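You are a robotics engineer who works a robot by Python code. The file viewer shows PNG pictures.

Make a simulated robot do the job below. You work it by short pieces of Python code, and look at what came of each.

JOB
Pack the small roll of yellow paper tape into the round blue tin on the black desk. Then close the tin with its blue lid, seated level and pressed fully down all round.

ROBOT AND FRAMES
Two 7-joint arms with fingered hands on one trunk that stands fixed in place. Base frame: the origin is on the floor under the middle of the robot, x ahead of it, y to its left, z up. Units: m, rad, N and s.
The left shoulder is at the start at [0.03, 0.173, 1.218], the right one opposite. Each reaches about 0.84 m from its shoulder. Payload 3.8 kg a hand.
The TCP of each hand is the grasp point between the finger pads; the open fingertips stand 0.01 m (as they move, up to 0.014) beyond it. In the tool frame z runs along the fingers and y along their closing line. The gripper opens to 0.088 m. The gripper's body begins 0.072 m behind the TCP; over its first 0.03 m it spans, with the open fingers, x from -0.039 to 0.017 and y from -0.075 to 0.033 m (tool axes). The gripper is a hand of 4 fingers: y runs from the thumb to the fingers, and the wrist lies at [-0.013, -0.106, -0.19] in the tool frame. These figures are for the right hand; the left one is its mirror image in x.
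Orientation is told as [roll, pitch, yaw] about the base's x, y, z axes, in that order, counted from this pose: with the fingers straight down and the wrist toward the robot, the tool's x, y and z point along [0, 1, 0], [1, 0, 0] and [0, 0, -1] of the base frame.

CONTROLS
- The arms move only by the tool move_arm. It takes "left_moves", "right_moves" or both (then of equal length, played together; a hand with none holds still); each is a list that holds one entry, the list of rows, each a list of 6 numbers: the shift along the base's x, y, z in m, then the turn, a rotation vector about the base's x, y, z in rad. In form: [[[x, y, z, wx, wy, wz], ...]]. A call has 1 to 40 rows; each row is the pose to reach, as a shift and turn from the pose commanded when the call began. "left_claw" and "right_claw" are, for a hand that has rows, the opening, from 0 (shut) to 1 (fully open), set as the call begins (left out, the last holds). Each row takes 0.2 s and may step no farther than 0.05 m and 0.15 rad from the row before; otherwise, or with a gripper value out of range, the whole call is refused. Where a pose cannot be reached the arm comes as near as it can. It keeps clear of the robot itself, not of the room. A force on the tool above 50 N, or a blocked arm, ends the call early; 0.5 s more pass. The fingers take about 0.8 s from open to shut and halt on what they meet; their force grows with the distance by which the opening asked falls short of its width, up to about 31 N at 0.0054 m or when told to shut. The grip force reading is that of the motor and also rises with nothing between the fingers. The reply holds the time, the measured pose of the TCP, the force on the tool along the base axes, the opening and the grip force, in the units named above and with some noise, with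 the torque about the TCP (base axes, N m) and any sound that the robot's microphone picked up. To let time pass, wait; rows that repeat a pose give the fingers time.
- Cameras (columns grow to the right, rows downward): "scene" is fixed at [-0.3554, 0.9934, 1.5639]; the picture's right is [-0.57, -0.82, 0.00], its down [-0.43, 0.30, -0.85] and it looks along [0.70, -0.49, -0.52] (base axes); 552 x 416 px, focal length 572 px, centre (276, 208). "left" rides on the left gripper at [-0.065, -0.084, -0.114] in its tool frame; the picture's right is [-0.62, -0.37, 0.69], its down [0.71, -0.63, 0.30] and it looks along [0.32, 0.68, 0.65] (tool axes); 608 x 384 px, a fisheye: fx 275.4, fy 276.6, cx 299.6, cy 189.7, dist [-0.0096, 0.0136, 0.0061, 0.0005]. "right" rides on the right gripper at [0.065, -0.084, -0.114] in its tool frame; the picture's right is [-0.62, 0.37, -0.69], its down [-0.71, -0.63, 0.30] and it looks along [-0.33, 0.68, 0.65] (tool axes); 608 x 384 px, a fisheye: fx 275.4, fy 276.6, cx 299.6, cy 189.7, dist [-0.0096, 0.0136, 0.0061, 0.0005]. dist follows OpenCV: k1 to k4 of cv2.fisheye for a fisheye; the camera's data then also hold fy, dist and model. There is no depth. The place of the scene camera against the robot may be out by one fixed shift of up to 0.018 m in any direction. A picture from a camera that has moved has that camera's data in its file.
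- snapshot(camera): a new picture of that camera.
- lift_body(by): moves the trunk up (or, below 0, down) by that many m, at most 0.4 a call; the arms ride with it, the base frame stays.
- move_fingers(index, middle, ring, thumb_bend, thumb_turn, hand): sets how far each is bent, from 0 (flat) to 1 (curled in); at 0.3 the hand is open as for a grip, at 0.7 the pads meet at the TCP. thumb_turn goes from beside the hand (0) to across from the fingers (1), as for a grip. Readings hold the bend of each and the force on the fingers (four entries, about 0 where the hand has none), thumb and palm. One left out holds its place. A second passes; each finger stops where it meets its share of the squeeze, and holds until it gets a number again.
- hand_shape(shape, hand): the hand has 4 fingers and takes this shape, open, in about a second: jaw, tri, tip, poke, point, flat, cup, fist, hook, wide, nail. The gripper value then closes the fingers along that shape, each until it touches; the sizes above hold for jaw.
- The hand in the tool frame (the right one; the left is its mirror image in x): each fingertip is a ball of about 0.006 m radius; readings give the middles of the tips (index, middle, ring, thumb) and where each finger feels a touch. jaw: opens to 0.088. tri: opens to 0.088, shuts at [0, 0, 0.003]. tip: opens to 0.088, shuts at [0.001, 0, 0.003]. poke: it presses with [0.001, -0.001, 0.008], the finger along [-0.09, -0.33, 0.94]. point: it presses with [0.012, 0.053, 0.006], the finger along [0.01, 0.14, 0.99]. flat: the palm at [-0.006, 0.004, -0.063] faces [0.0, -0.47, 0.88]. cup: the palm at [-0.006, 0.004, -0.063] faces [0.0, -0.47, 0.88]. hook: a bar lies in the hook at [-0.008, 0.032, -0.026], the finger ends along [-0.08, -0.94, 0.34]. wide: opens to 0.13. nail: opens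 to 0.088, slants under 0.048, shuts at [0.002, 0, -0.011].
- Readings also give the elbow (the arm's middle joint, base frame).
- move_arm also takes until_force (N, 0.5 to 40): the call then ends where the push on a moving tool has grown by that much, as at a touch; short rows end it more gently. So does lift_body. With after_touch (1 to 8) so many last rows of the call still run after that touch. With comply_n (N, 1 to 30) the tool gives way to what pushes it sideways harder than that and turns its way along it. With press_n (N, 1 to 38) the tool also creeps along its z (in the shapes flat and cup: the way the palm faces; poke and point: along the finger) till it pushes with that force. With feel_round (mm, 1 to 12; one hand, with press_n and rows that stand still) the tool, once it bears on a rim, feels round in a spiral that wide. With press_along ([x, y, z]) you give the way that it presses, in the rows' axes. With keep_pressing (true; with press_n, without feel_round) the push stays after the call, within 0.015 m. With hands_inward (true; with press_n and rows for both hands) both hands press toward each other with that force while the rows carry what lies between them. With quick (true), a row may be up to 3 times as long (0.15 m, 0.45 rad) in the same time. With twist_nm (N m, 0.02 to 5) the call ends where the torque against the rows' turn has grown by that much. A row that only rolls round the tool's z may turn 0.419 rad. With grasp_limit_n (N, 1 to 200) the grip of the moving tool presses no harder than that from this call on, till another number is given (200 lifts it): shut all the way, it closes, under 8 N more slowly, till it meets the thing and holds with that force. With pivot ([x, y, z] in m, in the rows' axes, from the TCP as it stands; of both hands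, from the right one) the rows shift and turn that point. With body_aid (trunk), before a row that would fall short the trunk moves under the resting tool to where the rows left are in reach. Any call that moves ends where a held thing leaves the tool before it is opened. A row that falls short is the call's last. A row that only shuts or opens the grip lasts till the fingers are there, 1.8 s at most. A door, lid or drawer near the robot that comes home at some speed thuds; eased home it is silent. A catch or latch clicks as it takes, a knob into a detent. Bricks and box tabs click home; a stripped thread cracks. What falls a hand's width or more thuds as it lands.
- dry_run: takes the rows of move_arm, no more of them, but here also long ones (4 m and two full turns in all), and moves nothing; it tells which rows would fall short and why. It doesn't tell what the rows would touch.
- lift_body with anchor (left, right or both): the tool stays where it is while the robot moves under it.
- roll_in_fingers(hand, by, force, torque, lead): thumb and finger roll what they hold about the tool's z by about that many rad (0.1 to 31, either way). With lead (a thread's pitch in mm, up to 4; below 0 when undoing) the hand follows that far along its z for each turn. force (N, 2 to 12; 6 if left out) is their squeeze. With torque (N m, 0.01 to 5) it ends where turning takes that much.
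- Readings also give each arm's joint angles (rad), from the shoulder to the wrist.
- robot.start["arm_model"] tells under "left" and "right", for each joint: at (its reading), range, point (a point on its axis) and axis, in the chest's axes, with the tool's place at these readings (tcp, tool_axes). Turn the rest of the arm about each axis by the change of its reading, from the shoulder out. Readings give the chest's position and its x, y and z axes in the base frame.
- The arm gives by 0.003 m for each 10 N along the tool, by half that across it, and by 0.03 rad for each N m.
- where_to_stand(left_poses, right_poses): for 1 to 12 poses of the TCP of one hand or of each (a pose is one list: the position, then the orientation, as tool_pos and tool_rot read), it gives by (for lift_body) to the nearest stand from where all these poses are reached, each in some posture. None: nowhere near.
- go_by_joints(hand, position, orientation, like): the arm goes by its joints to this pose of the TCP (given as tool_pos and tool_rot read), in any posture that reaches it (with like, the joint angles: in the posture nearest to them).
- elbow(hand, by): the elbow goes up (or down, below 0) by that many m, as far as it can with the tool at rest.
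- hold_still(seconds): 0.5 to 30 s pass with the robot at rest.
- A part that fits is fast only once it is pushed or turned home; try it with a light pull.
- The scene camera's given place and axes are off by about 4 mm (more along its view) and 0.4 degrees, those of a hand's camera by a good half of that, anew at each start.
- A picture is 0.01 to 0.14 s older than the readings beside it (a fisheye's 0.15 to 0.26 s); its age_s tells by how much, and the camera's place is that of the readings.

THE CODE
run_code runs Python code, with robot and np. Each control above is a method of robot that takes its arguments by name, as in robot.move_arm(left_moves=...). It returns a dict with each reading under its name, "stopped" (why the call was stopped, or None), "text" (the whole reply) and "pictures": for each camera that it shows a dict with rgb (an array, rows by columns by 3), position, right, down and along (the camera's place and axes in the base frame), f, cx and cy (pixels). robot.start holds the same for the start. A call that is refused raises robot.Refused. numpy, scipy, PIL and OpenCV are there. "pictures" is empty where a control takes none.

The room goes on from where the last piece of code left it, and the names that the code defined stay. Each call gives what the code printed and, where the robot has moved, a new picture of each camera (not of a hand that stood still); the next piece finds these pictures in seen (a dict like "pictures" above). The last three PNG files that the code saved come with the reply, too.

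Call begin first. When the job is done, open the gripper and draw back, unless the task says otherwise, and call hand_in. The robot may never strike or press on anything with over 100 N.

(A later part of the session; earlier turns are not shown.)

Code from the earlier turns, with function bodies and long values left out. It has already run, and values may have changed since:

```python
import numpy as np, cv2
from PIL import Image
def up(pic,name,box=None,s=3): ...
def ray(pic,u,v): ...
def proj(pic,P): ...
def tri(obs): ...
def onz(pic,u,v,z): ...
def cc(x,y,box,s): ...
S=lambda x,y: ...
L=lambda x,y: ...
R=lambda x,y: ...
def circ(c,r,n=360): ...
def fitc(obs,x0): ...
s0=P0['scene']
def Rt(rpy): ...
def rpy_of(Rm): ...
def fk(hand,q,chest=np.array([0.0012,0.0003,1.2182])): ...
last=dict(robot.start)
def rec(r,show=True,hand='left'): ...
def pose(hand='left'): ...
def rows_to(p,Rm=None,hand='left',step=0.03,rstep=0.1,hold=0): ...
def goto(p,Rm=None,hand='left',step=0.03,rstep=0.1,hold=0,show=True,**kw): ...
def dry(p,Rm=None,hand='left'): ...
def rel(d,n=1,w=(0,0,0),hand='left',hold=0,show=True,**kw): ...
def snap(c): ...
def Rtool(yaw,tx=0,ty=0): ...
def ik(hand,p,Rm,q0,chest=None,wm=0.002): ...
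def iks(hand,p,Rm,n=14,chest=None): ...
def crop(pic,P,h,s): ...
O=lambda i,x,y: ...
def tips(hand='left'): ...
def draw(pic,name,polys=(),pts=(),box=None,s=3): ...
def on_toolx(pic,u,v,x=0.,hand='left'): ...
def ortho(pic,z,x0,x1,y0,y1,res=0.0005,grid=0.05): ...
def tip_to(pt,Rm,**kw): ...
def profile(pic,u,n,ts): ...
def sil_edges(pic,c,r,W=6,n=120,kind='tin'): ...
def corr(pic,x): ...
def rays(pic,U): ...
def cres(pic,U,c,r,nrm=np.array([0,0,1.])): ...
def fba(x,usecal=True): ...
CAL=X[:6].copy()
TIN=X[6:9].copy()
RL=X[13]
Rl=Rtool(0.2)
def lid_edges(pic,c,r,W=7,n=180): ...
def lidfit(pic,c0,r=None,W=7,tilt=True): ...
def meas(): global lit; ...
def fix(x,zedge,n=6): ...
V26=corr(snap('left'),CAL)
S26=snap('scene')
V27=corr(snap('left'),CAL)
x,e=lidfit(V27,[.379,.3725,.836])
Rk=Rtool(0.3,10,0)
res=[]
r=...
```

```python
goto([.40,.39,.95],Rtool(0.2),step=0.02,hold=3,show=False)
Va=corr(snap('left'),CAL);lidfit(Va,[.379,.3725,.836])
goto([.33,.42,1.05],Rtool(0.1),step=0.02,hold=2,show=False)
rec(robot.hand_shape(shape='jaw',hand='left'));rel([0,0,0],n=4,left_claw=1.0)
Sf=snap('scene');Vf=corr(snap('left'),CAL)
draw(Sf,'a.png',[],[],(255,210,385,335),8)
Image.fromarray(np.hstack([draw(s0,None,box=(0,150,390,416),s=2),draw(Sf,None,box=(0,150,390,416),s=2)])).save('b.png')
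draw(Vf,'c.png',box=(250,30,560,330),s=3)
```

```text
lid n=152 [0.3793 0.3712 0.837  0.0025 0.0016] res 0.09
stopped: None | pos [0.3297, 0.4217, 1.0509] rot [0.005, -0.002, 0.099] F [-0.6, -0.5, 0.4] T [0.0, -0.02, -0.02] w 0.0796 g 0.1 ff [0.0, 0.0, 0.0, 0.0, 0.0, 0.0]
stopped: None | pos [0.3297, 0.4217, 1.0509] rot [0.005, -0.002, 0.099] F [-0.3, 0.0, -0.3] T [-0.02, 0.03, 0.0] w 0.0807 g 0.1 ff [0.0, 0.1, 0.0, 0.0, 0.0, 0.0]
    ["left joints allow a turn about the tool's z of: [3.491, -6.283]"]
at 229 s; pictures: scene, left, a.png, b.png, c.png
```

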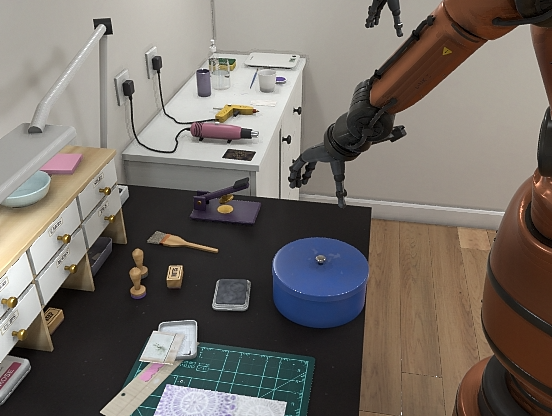

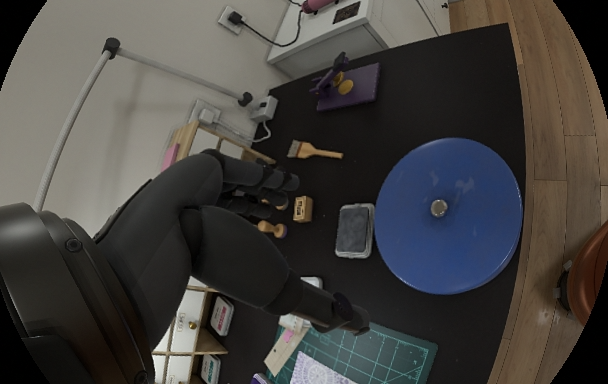

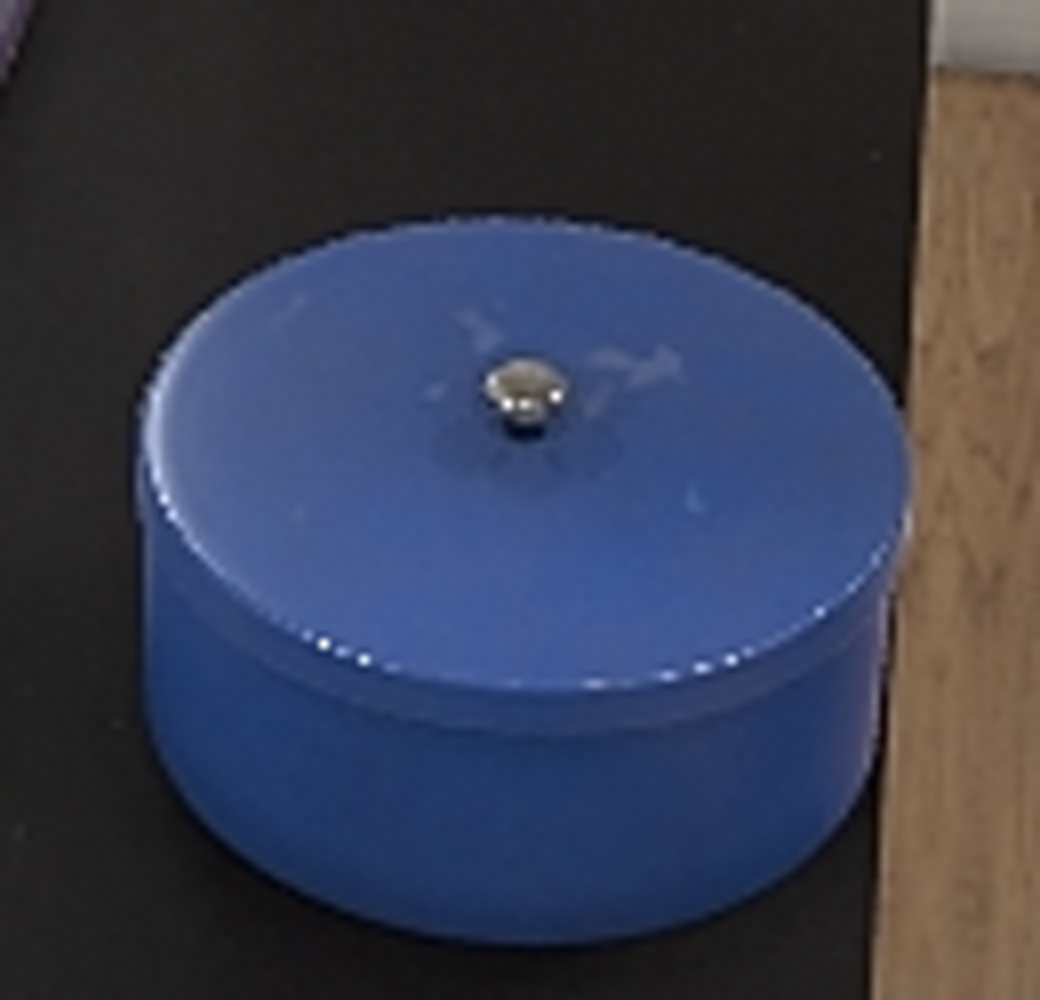

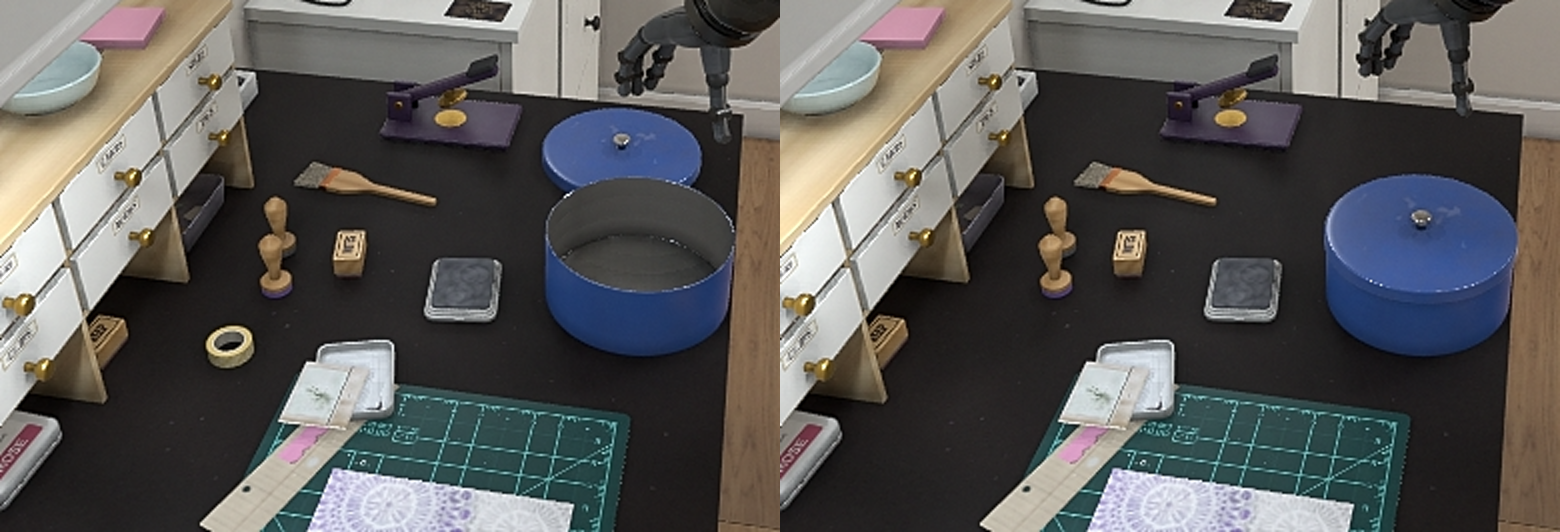

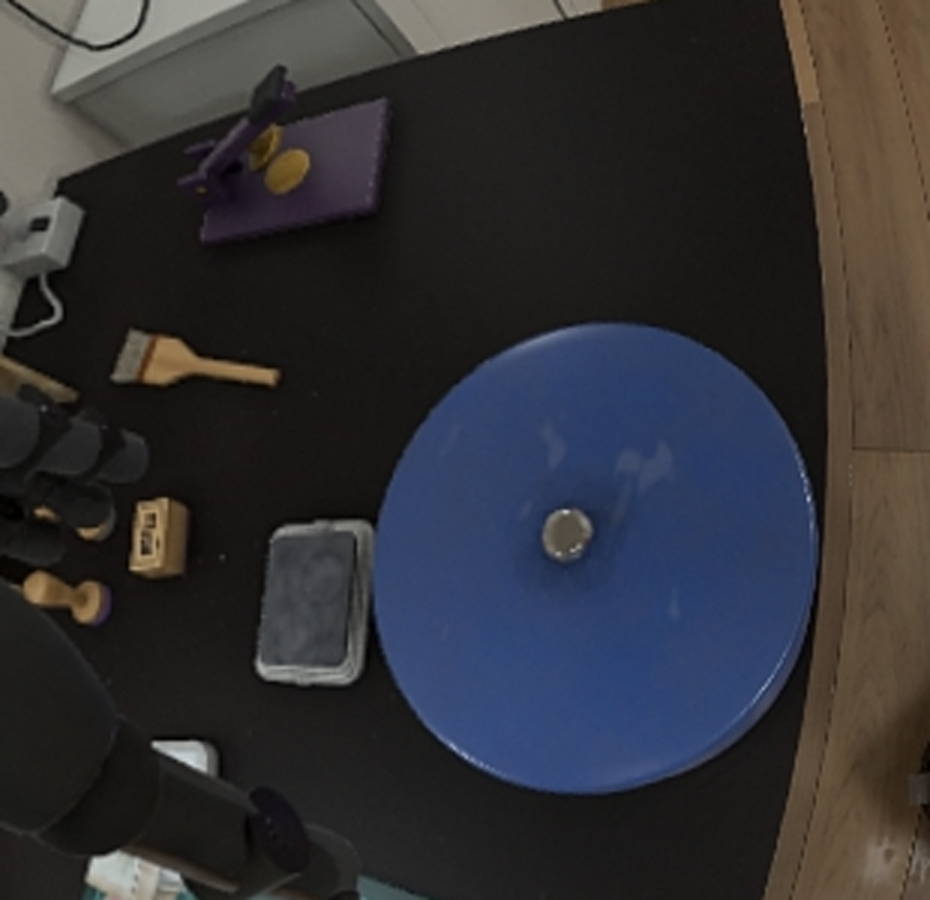

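Request:
hand_in()

```text
Handed in.
```

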